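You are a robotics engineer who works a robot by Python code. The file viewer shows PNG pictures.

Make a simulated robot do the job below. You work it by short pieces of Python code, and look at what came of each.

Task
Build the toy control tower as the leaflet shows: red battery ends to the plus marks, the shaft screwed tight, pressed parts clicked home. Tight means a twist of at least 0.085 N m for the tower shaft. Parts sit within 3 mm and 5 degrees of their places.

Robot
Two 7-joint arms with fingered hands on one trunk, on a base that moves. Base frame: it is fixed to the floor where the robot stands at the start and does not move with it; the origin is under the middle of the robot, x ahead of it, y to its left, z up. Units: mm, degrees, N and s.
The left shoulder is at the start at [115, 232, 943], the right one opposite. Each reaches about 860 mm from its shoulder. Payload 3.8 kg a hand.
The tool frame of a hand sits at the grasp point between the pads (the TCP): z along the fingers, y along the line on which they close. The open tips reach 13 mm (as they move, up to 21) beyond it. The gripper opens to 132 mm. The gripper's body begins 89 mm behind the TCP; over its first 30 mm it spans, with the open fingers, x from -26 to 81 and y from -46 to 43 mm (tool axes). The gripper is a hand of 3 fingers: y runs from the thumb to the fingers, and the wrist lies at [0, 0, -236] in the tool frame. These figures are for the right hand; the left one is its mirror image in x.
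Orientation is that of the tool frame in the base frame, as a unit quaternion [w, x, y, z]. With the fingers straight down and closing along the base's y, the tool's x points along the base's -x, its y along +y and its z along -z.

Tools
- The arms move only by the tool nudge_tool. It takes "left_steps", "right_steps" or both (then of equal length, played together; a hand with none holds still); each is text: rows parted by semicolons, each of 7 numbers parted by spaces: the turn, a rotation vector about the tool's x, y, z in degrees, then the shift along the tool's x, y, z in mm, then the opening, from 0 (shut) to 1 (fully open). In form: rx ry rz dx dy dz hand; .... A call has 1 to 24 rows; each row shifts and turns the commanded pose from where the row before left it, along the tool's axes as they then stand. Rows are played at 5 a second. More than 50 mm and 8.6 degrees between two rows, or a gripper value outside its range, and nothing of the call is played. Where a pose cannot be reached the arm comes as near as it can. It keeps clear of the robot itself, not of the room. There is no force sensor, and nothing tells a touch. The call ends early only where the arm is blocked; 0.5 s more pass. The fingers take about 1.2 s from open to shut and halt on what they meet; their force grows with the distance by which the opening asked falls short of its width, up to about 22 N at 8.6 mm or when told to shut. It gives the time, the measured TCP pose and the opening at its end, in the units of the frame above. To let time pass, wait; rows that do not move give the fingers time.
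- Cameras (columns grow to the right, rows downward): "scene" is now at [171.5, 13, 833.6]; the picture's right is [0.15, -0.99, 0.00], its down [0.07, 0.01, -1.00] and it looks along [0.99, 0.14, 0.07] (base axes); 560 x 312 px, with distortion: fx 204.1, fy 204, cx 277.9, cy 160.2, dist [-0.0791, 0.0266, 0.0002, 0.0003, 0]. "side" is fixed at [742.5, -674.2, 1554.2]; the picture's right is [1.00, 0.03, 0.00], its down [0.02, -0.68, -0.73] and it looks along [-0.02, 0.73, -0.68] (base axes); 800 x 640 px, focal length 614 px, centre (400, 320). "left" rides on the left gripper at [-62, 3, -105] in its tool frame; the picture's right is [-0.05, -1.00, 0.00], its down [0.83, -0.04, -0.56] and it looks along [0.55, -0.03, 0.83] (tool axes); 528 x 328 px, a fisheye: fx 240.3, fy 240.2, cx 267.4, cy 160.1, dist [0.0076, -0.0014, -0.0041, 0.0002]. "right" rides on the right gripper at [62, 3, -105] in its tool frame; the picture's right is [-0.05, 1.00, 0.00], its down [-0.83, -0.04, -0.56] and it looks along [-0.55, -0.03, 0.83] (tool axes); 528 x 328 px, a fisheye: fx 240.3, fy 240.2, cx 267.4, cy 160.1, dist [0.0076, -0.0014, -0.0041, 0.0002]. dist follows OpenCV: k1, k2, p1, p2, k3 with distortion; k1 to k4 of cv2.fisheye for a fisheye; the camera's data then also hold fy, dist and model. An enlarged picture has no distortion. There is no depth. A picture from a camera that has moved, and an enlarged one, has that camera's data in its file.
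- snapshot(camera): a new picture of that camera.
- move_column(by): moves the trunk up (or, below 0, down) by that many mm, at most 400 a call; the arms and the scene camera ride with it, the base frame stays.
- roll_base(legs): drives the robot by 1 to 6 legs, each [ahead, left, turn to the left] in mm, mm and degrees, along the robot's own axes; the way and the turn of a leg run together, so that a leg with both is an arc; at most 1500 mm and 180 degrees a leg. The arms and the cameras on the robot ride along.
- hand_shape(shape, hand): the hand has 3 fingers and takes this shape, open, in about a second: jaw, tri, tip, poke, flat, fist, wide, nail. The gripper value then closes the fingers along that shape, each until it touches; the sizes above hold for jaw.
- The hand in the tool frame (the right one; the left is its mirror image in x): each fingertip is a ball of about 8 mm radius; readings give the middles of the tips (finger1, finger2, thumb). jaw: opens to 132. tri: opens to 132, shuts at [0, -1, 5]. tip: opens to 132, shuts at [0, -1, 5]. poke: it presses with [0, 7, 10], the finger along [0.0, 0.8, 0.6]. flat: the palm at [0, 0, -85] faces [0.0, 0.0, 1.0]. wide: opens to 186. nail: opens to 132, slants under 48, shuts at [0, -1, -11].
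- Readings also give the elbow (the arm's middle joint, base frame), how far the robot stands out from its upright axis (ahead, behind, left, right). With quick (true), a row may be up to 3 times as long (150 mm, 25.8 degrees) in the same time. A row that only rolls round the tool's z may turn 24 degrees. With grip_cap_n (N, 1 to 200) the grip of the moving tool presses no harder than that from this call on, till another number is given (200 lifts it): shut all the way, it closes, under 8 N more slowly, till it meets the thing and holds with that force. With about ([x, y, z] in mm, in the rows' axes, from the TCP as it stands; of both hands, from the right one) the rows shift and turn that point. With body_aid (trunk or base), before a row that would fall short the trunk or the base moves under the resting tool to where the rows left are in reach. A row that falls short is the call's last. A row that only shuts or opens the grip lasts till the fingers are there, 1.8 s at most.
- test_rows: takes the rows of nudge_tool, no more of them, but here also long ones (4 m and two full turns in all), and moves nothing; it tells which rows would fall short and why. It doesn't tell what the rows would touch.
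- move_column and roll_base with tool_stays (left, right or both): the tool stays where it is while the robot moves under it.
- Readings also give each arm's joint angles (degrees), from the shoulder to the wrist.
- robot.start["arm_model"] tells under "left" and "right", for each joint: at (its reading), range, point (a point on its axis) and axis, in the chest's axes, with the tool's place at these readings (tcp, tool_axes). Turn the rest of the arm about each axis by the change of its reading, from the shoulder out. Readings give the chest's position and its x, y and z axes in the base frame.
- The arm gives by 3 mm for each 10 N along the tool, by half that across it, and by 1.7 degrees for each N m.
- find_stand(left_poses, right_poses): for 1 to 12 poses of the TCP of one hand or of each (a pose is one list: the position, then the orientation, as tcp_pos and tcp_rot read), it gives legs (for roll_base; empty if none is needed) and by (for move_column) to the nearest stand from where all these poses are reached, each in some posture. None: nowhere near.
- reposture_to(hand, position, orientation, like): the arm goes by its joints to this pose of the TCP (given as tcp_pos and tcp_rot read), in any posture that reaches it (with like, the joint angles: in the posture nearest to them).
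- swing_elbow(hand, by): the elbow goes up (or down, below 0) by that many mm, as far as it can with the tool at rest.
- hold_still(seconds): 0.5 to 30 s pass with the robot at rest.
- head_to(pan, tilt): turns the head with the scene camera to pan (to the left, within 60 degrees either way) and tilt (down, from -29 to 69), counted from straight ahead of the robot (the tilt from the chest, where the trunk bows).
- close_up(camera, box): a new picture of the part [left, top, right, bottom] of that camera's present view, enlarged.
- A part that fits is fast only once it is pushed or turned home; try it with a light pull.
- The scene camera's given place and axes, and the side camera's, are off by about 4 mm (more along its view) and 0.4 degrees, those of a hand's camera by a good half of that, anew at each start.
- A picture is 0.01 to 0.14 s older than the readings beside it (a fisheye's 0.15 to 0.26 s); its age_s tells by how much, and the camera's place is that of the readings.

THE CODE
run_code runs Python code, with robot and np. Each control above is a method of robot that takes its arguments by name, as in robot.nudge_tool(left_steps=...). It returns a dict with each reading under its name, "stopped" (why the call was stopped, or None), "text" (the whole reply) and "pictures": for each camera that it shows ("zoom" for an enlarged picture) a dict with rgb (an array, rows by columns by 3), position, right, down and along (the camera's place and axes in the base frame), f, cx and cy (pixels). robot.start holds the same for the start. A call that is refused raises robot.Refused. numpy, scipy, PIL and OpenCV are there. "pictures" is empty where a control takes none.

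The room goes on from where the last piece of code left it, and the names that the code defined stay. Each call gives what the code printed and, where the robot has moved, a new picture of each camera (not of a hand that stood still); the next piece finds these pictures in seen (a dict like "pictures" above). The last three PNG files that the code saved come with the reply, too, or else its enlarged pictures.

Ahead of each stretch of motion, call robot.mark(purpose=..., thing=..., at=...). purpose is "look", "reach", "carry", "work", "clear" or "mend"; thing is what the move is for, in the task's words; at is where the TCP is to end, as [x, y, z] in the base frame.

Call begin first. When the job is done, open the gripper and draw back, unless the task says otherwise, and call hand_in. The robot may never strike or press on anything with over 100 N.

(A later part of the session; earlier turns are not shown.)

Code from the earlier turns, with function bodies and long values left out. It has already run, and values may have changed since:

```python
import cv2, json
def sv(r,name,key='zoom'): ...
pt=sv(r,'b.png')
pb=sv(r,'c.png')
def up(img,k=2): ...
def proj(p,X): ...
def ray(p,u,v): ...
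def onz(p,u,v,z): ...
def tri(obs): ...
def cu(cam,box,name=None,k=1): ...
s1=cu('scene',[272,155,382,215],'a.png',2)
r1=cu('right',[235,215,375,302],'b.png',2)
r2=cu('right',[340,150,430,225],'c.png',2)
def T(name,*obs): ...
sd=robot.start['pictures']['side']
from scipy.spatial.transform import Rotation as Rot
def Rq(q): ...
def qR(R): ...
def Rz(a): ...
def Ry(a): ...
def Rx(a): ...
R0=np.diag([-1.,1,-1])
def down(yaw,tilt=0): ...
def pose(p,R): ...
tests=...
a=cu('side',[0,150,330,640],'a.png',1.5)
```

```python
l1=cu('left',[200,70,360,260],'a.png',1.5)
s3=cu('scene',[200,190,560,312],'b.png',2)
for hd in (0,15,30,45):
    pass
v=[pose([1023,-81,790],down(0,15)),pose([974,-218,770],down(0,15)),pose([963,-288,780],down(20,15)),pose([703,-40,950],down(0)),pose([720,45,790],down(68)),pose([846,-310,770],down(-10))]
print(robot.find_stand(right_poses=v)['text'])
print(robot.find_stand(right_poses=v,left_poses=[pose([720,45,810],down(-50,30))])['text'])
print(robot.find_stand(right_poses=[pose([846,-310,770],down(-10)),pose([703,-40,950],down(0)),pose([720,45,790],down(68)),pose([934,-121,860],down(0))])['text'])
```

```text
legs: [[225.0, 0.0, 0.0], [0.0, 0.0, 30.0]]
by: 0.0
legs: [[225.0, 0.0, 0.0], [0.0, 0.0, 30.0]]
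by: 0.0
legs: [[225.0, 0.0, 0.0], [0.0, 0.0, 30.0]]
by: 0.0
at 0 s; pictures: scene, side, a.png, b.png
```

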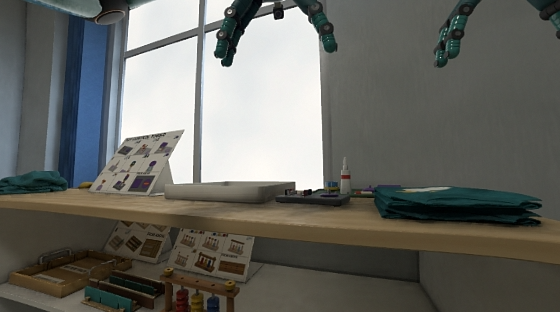

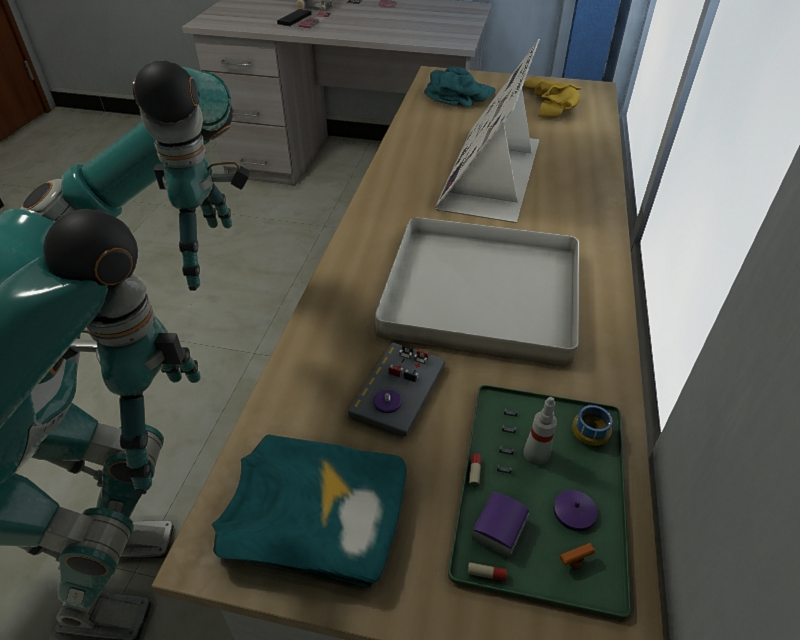

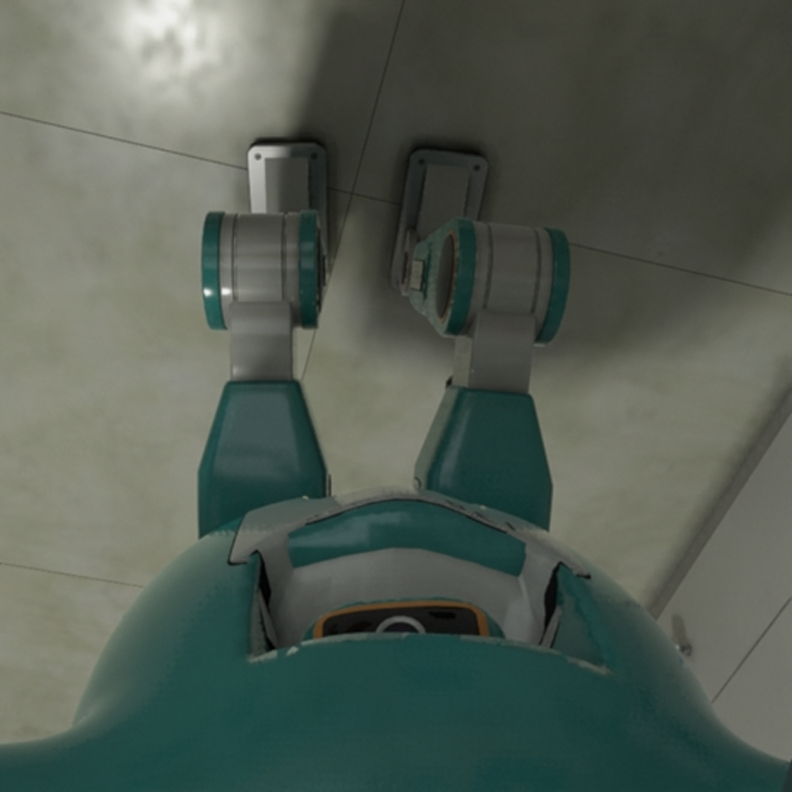

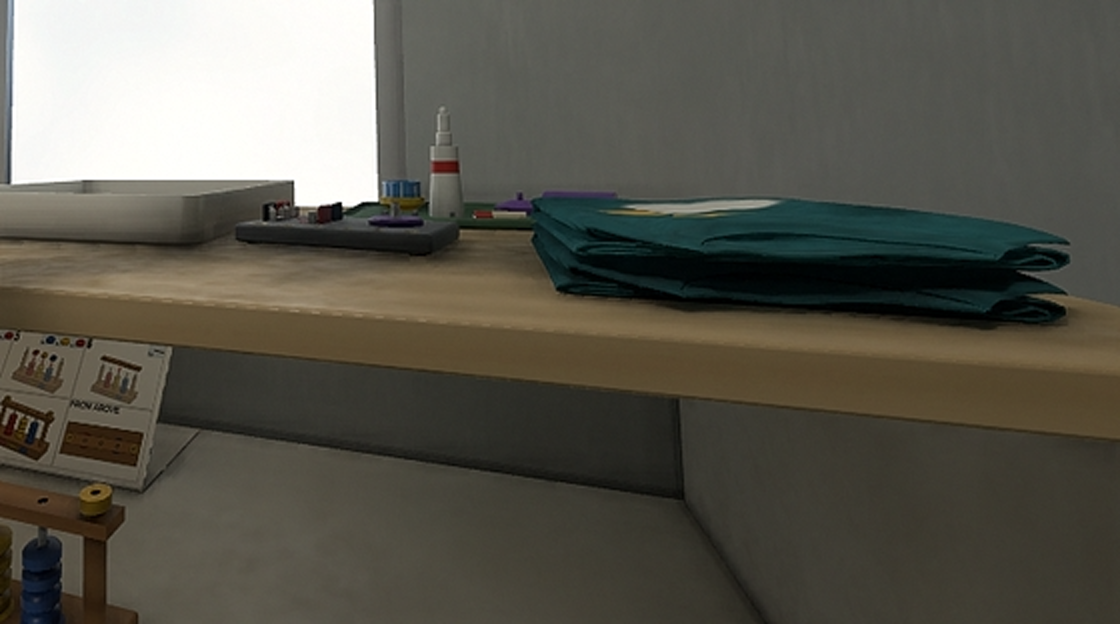

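```python
k=1/1.5
T('Rknee outer centre',(l1,562*k,285*k),(a,172*k,812*k))
T('Lknee inner centre',(l1,322*k,268*k),(a,250*k,622*k))
T('Ltoe inner',(l1,322*k,146*k),(a,328*k,792*k))
T('Rtoe outer',(l1,487*k,158*k),(a,272*k,950*k))
print('panel front',onz(a,435*k,905*k,700),onz(a,462*k,958*k,758))
# table edges by right cam and side cam
rr=robot.start['pictures']['right']
def fray(p,u,v):
    pt_=cv2.fisheye.undistortPoints(np.array([[[u,v]]],float),np.array([[p['f'],0,p['cx']],[0,p.get('fy',p['f']),p['cy']],[0,0,1]]),np.array(p['dist'],float))[0,0]
    d=p['along']+p['right']*pt_[0]+p['down']*pt_[1]; return d/np.linalg.norm(d)
for uv in [(209,29),(350,54),(480,100),(211,277)]:
    d=fray(rr,*uv); print(uv,rr['position']+d*(758-rr['position'][2])/d[2])
print(robot.start['right_tcp_pos'],robot.start['right_tcp_rot'],robot.start['right_fingertips'])
AM=robot.start['arm_model']
def fk(q,h='right'):
    m=AM[h]; R=np.eye(3); t=np.zeros(3); pts=[]; axs=[]
    for i in range(7):
        p=np.array(m['point'][i]); ax=np.array(m['axis'][i]); ax=ax/np.linalg.norm(ax)
        pts.append(R@p+t); axs.append(R@ax)
        Ri=Rot.from_rotvec(ax*np.radians(q[i]-m['at'][i])).as_matrix()
        t=R@(p-Ri@p)+t; R=R@Ri
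    return R@np.array(m['tcp'])+t, R@np.array(m['tool_axes']).T, np.array(pts), np.array(axs)
C0=np.array(robot.start['chest position']); CA0=np.array(robot.start['chest axes']).T
p,R,pts,axs=fk(AM['right']['at']); print(C0+CA0@p, np.round(CA0@R,2).tolist()); print(C0+pts@CA0.T)
```

```text
Rknee outer centre [ 132.5 -156.   413.2] [1.1 1.1]
Lknee inner centre [137.6  55.8 417.7] [3.7 3.7]
Ltoe inner [108.5  61.1   9.6] [3.4 3.4]
Rtoe outer [ 110.4 -145.6   29.7] [2.9 2.9]
panel front [ 492.4 -345.7  700. ] [ 533.9 -399.3  758. ]
(209, 29) [ 415.8 -337.3  758. ]
(350, 54) [ 460.2 -137.   758. ]
(480, 100) [518.1 163.6 758. ]
(211, 277) [1056.6 -459.6  758. ]
[468.9, -258.8, 1002.3] [0.001, 0.0, 1.0, 0.0] [[12.6, 73.9, 4.6], [-12.0, 74.0, 4.6], [-0.8, -74.9, 3.5]]
[ 469.  -258.3 1001.8] [[-1.0, -0.0, 0.0], [-0.0, 1.0, -0.0], [-0.0, -0.0, -1.0]]
[[  84.7 -173.9  919.4]
 [ 113.  -231.2  945.5]
 [ 161.4 -304.   986.9]
 [ 291.8 -454.2 1097.5]
 [ 359.5 -405.3 1152. ]
 [ 468.6 -258.2 1238.1]
 [ 468.7 -258.2 1183.2]]
at 0 s; pictures: none, as the robot has not moved
```

```python
from scipy.optimize import minimize, least_squares
lim=np.array(AM['right']['range'])
def Rax(ax,a):
    K=np.array([[0,-ax[2],ax[1]],[ax[2],0,-ax[0]],[-ax[1],ax[0],0]]); return np.eye(3)+np.sin(a)*K+(1-np.cos(a))*K@K
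_M={h:(np.array(AM[h]['point']),np.array([np.array(x)/np.linalg.norm(x) for x in AM[h]['axis']]),np.array(AM[h]['at']),np.array(AM[h]['tcp']),np.array(AM[h]['tool_axes']).T) for h in AM}
def fk(q,h='right'):
    P,A,at,tc,ta=_M[h]; R=np.eye(3); t=np.zeros(3); pts=[]; axs=[]
    for i in range(7):
        pts.append(R@P[i]+t); axs.append(R@A[i])
        Ri=Rax(A[i],np.radians(q[i]-at[i])); t=R@(P[i]-Ri@P[i])+t; R=R@Ri
    return R@tc+t,R@ta,np.array(pts),np.array(axs)
def ik(p,R,C,CA,q0,h='right',it=150):
    pc=CA.T@(np.array(p)-C); Rc=CA.T@R; q=np.array(q0,float); mid=lim.mean(1); hw=(lim[:,1]-lim[:,0])/2
    for _ in range(it):
        x,Rr,pts,axs=fk(q,h)
        e=np.r_[(pc-x)/300,Rot.from_matrix(Rc@Rr.T).as_rotvec()]
        J=np.vstack([np.cross(axs,x-pts).T/300,axs.T])
        Ji=J.T@np.linalg.inv(J@J.T+1e-3*np.eye(6))
        u=(q-mid)/hw; g=-0.3*u**7; g[6]=0
        dq=Ji@e+(np.eye(7)-np.linalg.pinv(J)@J)@g
        dq*=min(1,0.2/np.abs(dq).max()); q=q+np.degrees(dq); q[:6]=np.clip(q[:6],lim[:6,0],lim[:6,1])
    return q,np.linalg.norm(e)*300,C+CA@pts[3]
P={'batA':([838,-158,775],83),'slot':([735,40,795],68),'batB':([846,-310,775],171),'bld':([868,-245,785],62),'shaft':([934,-121,835],90),'shaftup':([703,-40,890],90),'cab':([1023,-81,795],90),'cabup':([1023,-81,940],90),'roof':([974,-218,775],90),'radar':([963,-288,785],25),'top':([703,-40,990],68)}
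def evalstand(x,y,hd,dz=0,bow=36.7,cx=68.7):
    C=np.array([x,y,931.4+dz])+Rz(hd)@[cx,0,0]; CA=Rz(hd)@Ry(bow)
    n=np.array([np.cos(np.radians(11.5)),-np.sin(np.radians(11.5)),0])
    cl=lambda v:(np.array([485,0,0])-(np.array([x,y,0])+Rz(hd)@v))@n
    print('stand',x,y,hd,dz,'knee clr',round(cl([190,-160,0])+80),'torso clr',round(cl([90,-140,0])))
    for k,(p,yaw) in P.items():
        q,e,el=ik(p,down(yaw),C,CA,[110,60,-50,70,-40,90,60])
        print('  ',k,q.round(0),round(e,1),el.round(0))
evalstand(255,0,30)
evalstand(270,0,30,100,25,45)
```

```text
stand 255 0 30 0 knee clr 57 torso clr 65
   batA [ 78. 120. -42. 116. -69.  81.  63.] 0.0 [ 650. -388. 1047.]
   slot [132.  85. -78. 126. -72.  90. 123.] 0.0 [ 763. -258. 1021.]
   batB [ 98. 134. -75. 107. -67.  78. -53.] 0.0 [ 574. -423. 1061.]
   bld [ 86. 127. -58. 106. -66.  80.  65.] 0.0 [ 617. -402. 1062.]
   shaft [130.  99. -81.  90. -76.  99.  50.] 0.0 [ 725. -328. 1017.]
   shaftup [136.  98. -62. 130. -56. 104.  99.] 0.0 [ 721. -325. 1036.]
   cab [131.  82. -91.  62. -76.  93.  38.] 0.0 [ 772. -242. 1010.]
   cabup [ 150.   72. -100.   40.  -75.  109.   28.] 0.0 [ 763. -187. 1074.]
   roof [112. 105. -75.  80. -77.  91.  33.] 0.0 [ 708. -355. 1001.]
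   radar [ 84. 112. -51.  77. -72.  90.  88.] 0.0 [ 678. -380. 1014.]
   top [152.  92. -65. 116. -48. 115. 122.] 16.9 [ 726. -295. 1071.]
stand 270 0 30 100 knee clr 42 torso clr 51
   batA [ 76. 107. -64. 117. -82.  71.  69.] 0.0 [ 679. -393. 1106.]
   slot [111.  77. -86. 126. -86.  77. 125.] 0.0 [ 772. -250. 1096.]
   batB [ 64. 124. -71. 109. -68.  57. -51.] 0.0 [ 612. -416. 1166.]
   bld [ 68. 116. -63. 108. -74.  66.  70.] 0.0 [ 645. -409. 1136.]
   shaft [105.  94. -83.  93. -77.  82.  52.] 0.0 [ 729. -336. 1105.]
   shaftup [116.  96. -74. 138. -70.  87.  98.] 0.0 [ 718. -339. 1132.]
   cab [106.  75. -88.  62. -76.  81.  39.] 0.0 [ 776. -245. 1073.]
   cabup [126.  75. -98.  55. -70.  95.  35.] 0.0 [ 765. -229. 1143.]
   roof [ 87.  96. -75.  81. -77.  76.  34.] 0.0 [ 718. -358. 1079.]
   radar [ 77. 104. -70.  80. -73.  74.  90.] 0.0 [ 690. -386. 1094.]
   top [133.  95. -74. 129. -57.  99. 118.] 0.0 [ 710. -332. 1163.]
at 0 s; pictures: none, as the robot has not moved
```

```python
robot.mark(purpose='reach',thing='battery',at=[838,-158,775])
r=robot.move_column(by=110,tool_stays='both'); print(r['text']); last=r
```

```text
clock: 2.9
left_tcp_pos: [435.3, 55.8, 1009.8]
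left_tcp_rot: [0.0, -0.001, 1.0, 0.0]
left_finger_gap: 132.2
left_shape: jaw
left_fingertips: [[-12.0, 74.4, 5.2], [12.1, 74.0, 4.3], [0.3, -74.9, 4.5]]
left_joint angles: [136.2, 54.6, -67.4, 103.1, -65.0, 102.9, -6.5]
left_elbow: [380.0, 335.8, 1169.3]
right_tcp_pos: [468.7, -258.7, 1001.9]
right_tcp_rot: [0.001, 0.0, 1.0, 0.0]
right_finger_gap: 131.9
right_shape: jaw
right_fingertips: [[12.6, 73.9, 4.6], [-12.0, 74.0, 4.6], [-0.8, -74.9, 3.5]]
right_joint angles: [144.7, 85.5, -89.0, 106.2, -63.6, 99.1, 142.1]
right_elbow: [270.9, -473.4, 1175.4]
trunk travel left (down, up): [-335.0, 147.0]
robot x, y, heading: [-3.6, -0.4, 0.4]
stands out: [523.0, 281.0, 400.0, 545.0]
chest position: [49.6, 0.2, 1032.8]
chest axes: [[0.863, 0.0, -0.5052], [0.0, 1.0, 0.0], [0.5052, 0.0, 0.863]]
head pan, tilt: [8.3, 0.0]
at 3 s; pictures: scene, side
```

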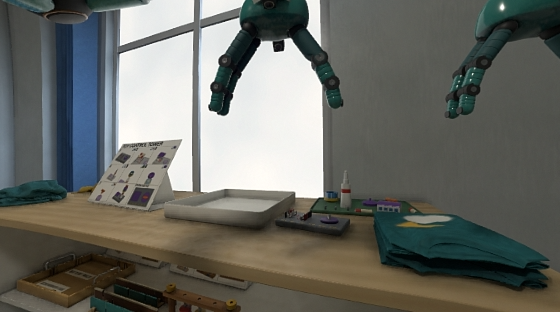

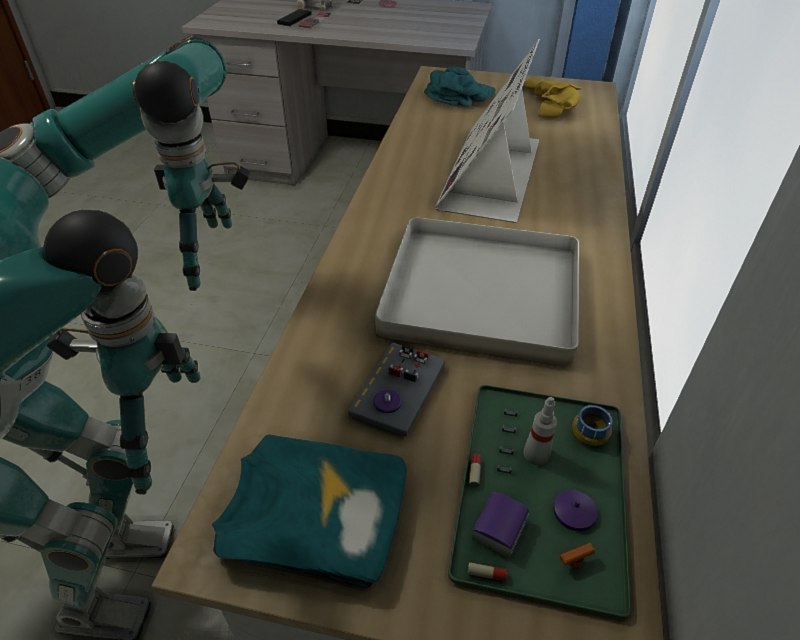

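```python
evalstand(255,0,25,101.4,30.3,53)
evalstand(250,-10,30,101.4,30.3,53)
s4=cu('scene',[270,185,363,237],'a.png',2.5)
s5=cu('scene',[318,165,411,217],'b.png',2.5)
print({k:v for k,v in s4.items() if k!='rgb'})
```

```text
stand 255 0 25 101.4 knee clr 57 torso clr 70
   batA [ 93. 100. -72. 112. -84.  75.  68.] 0.0 [ 672. -395. 1086.]
   slot [118.  72. -86. 121. -85.  78. 121.] 0.0 [ 753. -253. 1090.]
   batB [ 65. 117. -59. 104. -71.  63. -48.] 0.0 [ 604. -432. 1138.]
   bld [ 81. 108. -64. 103. -78.  73.  71.] 0.0 [ 640. -420. 1103.]
   shaft [115.  87. -87.  86. -78.  83.  50.] 0.0 [ 720. -328. 1099.]
   shaftup [125.  90. -78. 133. -72.  87.  96.] 0.0 [ 705. -339. 1130.]
   cab [114.  66. -89.  51. -76.  82.  35.] 0.0 [ 763. -225. 1063.]
   cabup [131.  64. -98.  42. -70.  96.  29.] 0.0 [ 753. -202. 1135.]
   roof [101.  89. -81.  74. -78.  78.  32.] 0.0 [ 712. -350. 1069.]
   radar [ 95.  96. -78.  74. -76.  78.  90.] 0.0 [ 685. -384. 1078.]
   top [138.  89. -75. 124. -59.  99. 116.] 0.0 [ 696. -332. 1163.]
stand 250 -10 30 101.4 knee clr 60 torso clr 68
   batA [ 82. 106. -64. 114. -82.  72.  68.] 0.0 [ 674. -392. 1100.]
   slot [116.  78. -85. 123. -86.  78. 123.] 0.0 [ 761. -252. 1090.]
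   batB [ 69. 123. -70. 106. -68.  58. -51.] 0.0 [ 609. -418. 1159.]
   bld [ 73. 115. -62. 105. -74.  67.  70.] 0.0 [ 642. -409. 1129.]
   shaft [111.  93. -84.  89. -78.  83.  51.] 0.0 [ 723. -331. 1099.]
   shaftup [121.  96. -74. 135. -71.  88.  97.] 0.0 [ 711. -339. 1125.]
   cab [111.  74. -88.  56. -76.  82.  37.] 0.0 [ 768. -234. 1067.]
   cabup [131.  73. -97.  48. -72.  96.  32.] 0.0 [ 758. -215. 1136.]
   roof [ 94.  96. -77.  77. -77.  77.  33.] 0.0 [ 714. -352. 1074.]
   radar [ 84. 103. -70.  76. -73.  76.  89.] 0.0 [ 687. -383. 1087.]
   top [136.  95. -72. 126. -58. 101. 117.] 0.0 [ 706. -330. 1155.]
{'position': array([179.6,  13.2, 931.9]), 'right': array([ 0.1, -1. ,  0. ]), 'down': array([-0.,  0., -1.]), 'along': array([ 1. ,  0.1, -0. ]), 'f': 1183.6, 'cx': 50.7, 'cy': -144.2, 'age_s': 0.046}
at 3 s; pictures: a.png, b.png
```

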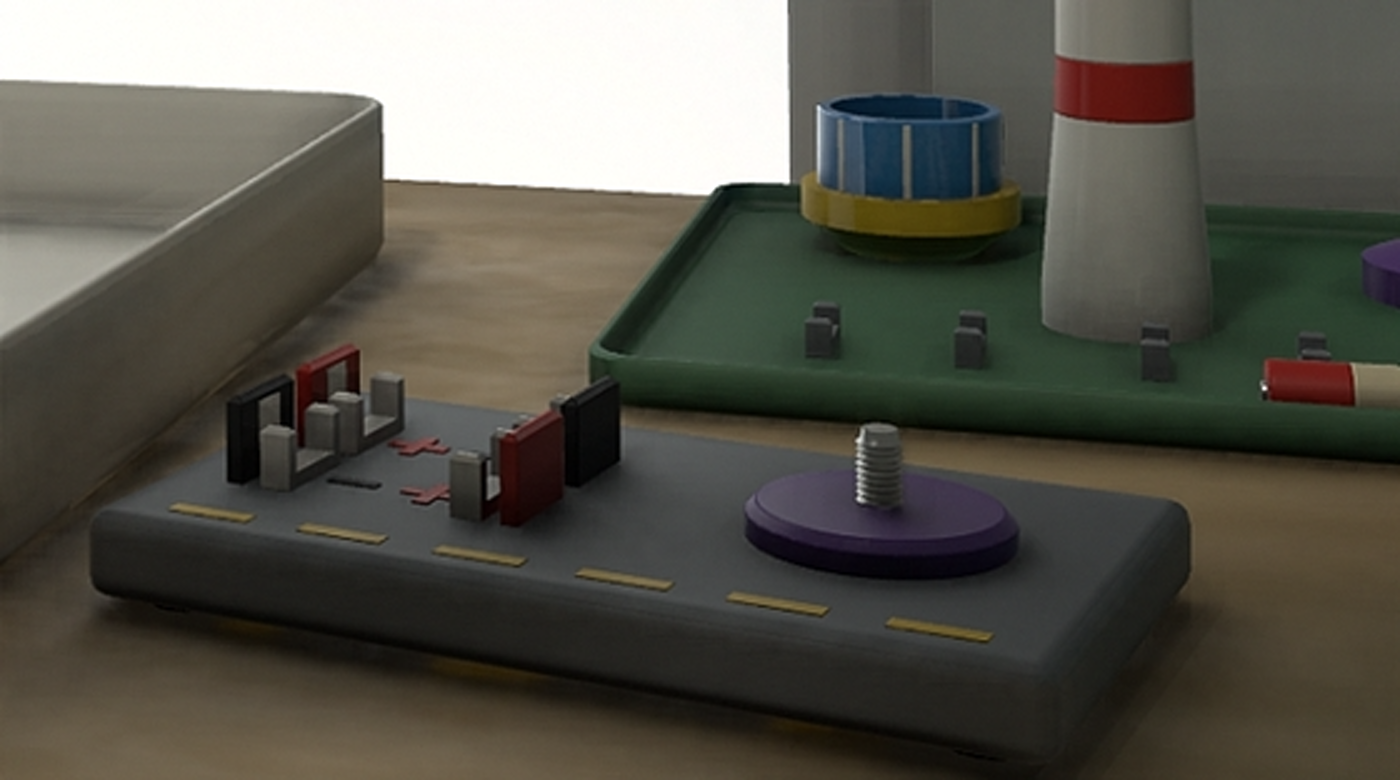

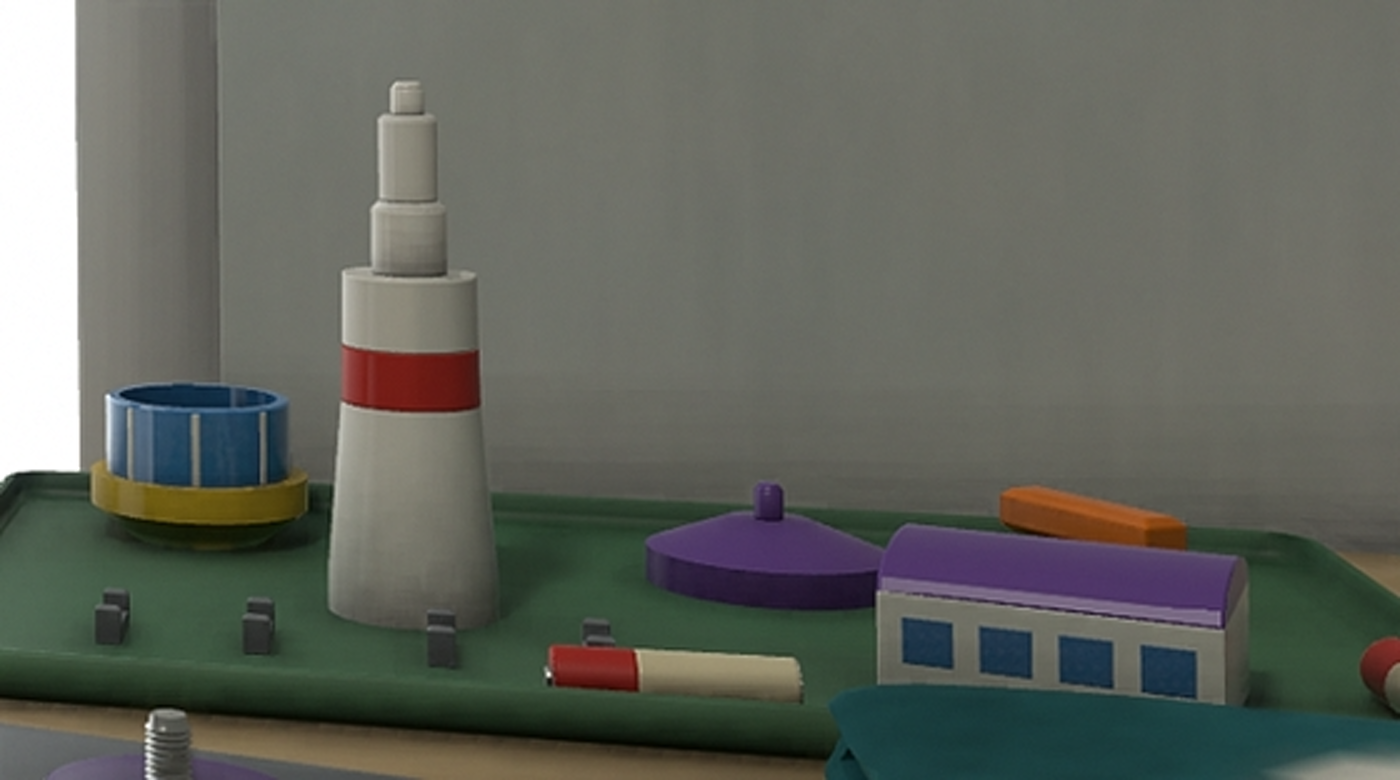

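```python
robot.mark(purpose='reach',thing='battery',at=[838,-158,775])
r=robot.roll_base(legs=[[250,-48,24.6]]); print(r['text'])
r=robot.head_to(pan=-42,tilt=0); print(r['text']); last=r
```

```text
clock: 5.1
left_tcp_pos: [627.6, 240.1, 1008.1]
left_tcp_rot: [0.0, -0.213, 0.977, 0.0]
left_finger_gap: 132.2
left_shape: jaw
left_fingertips: [[-12.0, 74.4, 5.2], [12.1, 74.0, 4.3], [0.3, -74.9, 4.5]]
left_joint angles: [136.2, 54.7, -67.4, 103.2, -65.0, 102.9, -6.5]
left_elbow: [458.1, 471.1, 1166.3]
right_tcp_pos: [790.0, -32.4, 1000.9]
right_tcp_rot: [0.001, -0.215, 0.977, 0.001]
right_finger_gap: 131.9
right_shape: jaw
right_fingertips: [[12.6, 73.9, 4.6], [-12.0, 74.0, 4.6], [-0.8, -74.9, 3.5]]
right_joint angles: [144.8, 85.5, -89.0, 106.1, -63.7, 99.1, 142.1]
right_elbow: [698.0, -310.0, 1178.6]
trunk travel left (down, up): [-333.0, 148.0]
robot x, y, heading: [254.5, 5.6, 24.5]
stands out: [524.0, 281.0, 401.0, 545.0]
chest position: [301.3, 27.8, 1033.1]
chest axes: [[0.7841, 0.36, -0.5056], [-0.4172, 0.9088, 0.0001], [0.4595, 0.2109, 0.8628]]
head pan, tilt: [8.3, 0.1]
clock: 6.6
left_tcp_pos: [627.5, 240.1, 1008.4]
left_tcp_rot: [0.0, -0.213, 0.977, 0.0]
left_finger_gap: 132.2
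left_shape: jaw
left_fingertips: [[-12.0, 74.4, 5.2], [12.1, 74.0, 4.3], [0.3, -74.9, 4.5]]
left_joint angles: [136.2, 54.7, -67.4, 103.2, -65.0, 102.9, -6.5]
left_elbow: [457.3, 469.6, 1166.8]
right_tcp_pos: [790.0, -32.4, 1001.2]
right_tcp_rot: [0.001, -0.215, 0.977, 0.001]
right_finger_gap: 131.9
right_shape: jaw
right_fingertips: [[12.6, 73.9, 4.6], [-12.0, 74.0, 4.6], [-0.8, -74.9, 3.5]]
right_joint angles: [144.8, 85.5, -89.0, 106.1, -63.6, 99.2, 142.1]
right_elbow: [698.0, -310.0, 1178.6]
trunk travel left (down, up): [-333.0, 148.0]
robot x, y, heading: [254.9, 5.6, 24.5]
stands out: [523.0, 281.0, 401.0, 545.0]
chest position: [301.3, 27.8, 1033.1]
chest axes: [[0.7842, 0.3603, -0.5052], [-0.4175, 0.9087, 0.0], [0.4591, 0.2109, 0.863]]
head pan, tilt: [-34.4, 0.1]
cut short: leg 1
at 7 s; pictures: scene, right, left, side
```

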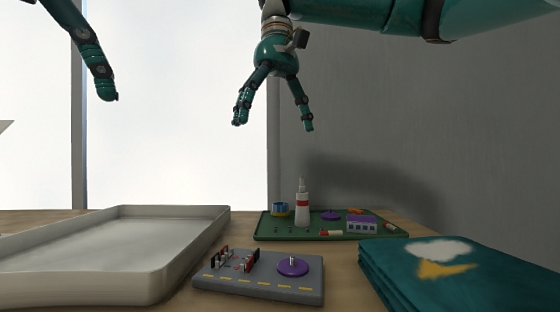

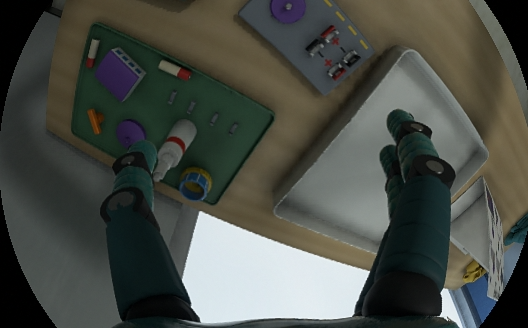

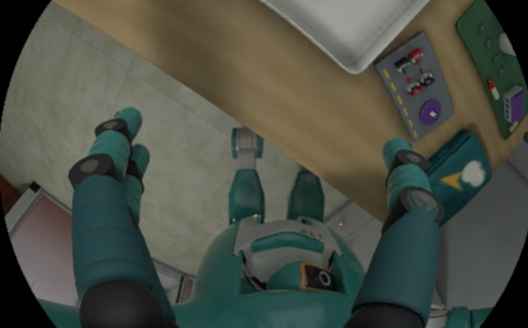

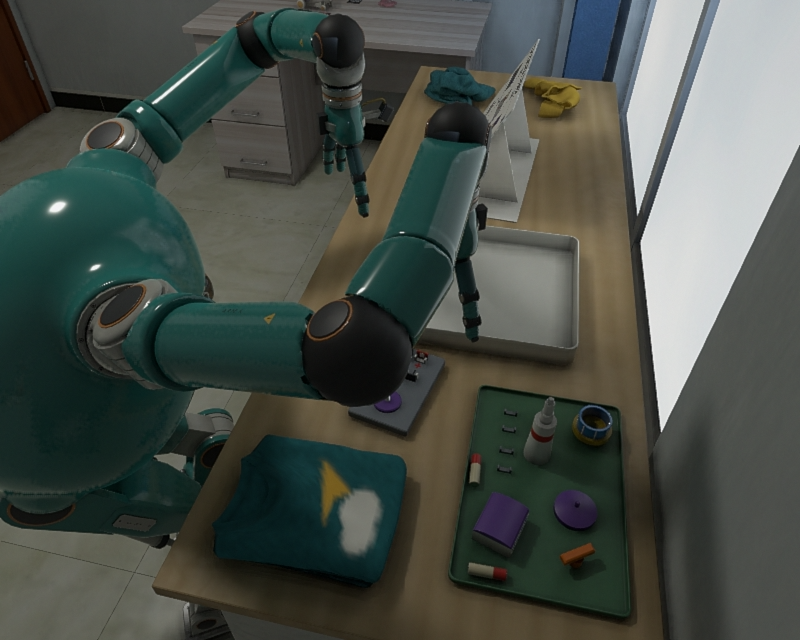

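```python
r3=cu('right',[235,0,375,98],'a.png',2)
l2=cu('left',[372,28,462,142],'b.png',2)
s6=cu('scene',[188,235,330,311],'c.png',2.5)
for p in (r3,l2,s6): print(p['f'],p['position'])
```

```text
719.0 [ 732.4  -54.9 1107.5]
695.9 [ 683.5  268.3 1113.1]
769.2 [427.   28.6 931.8]
at 7 s; pictures: a.png, b.png, c.png
```

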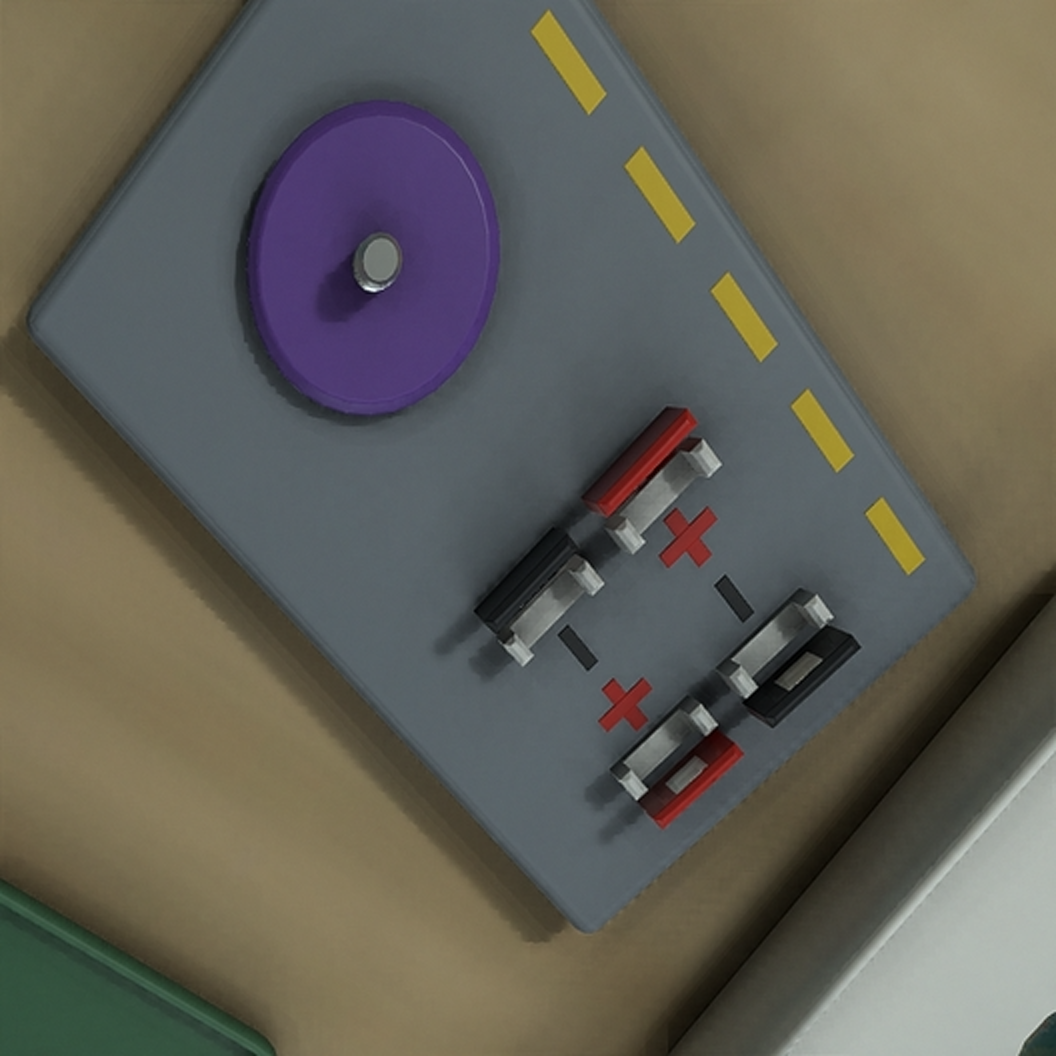

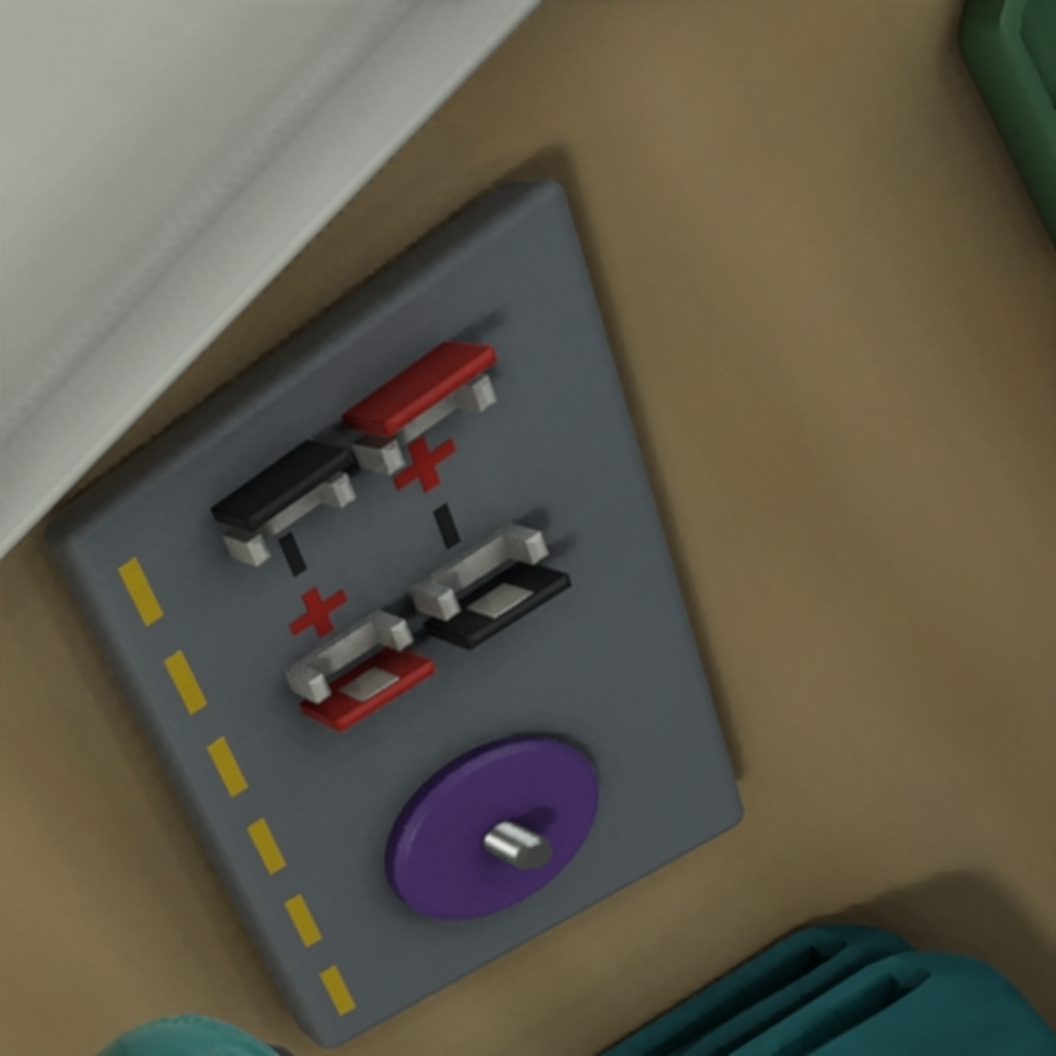

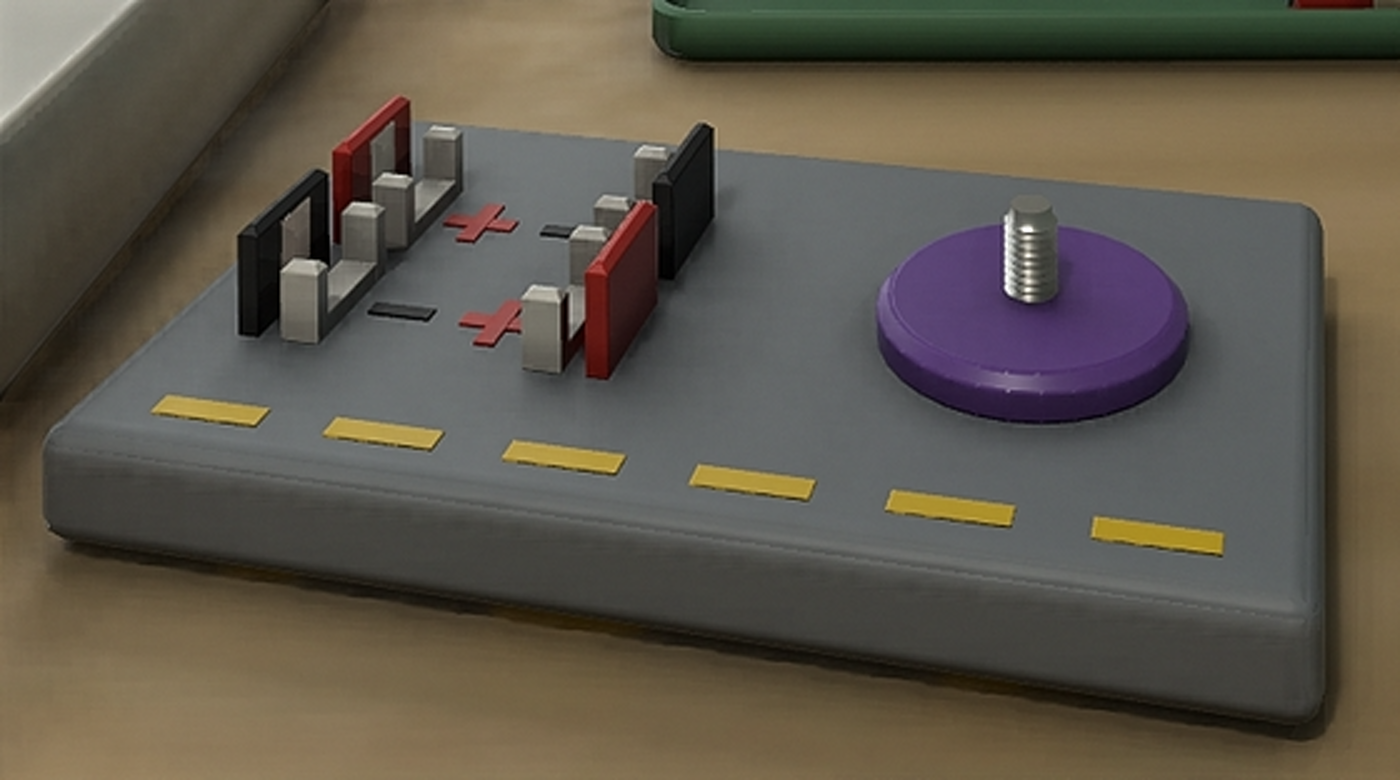

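```python
r4=cu('right',[140,45,250,155],'a.png',2)
r5=cu('right',[70,20,165,150],'b.png',2)
s7=cu('scene',[255,168,400,245],'c.png',2.5)
l3=cu('left',[455,0,528,140])
r6=cu('right',[145,125,225,210])
```

```text
at 7 s; pictures: a.png, b.png, c.png
```

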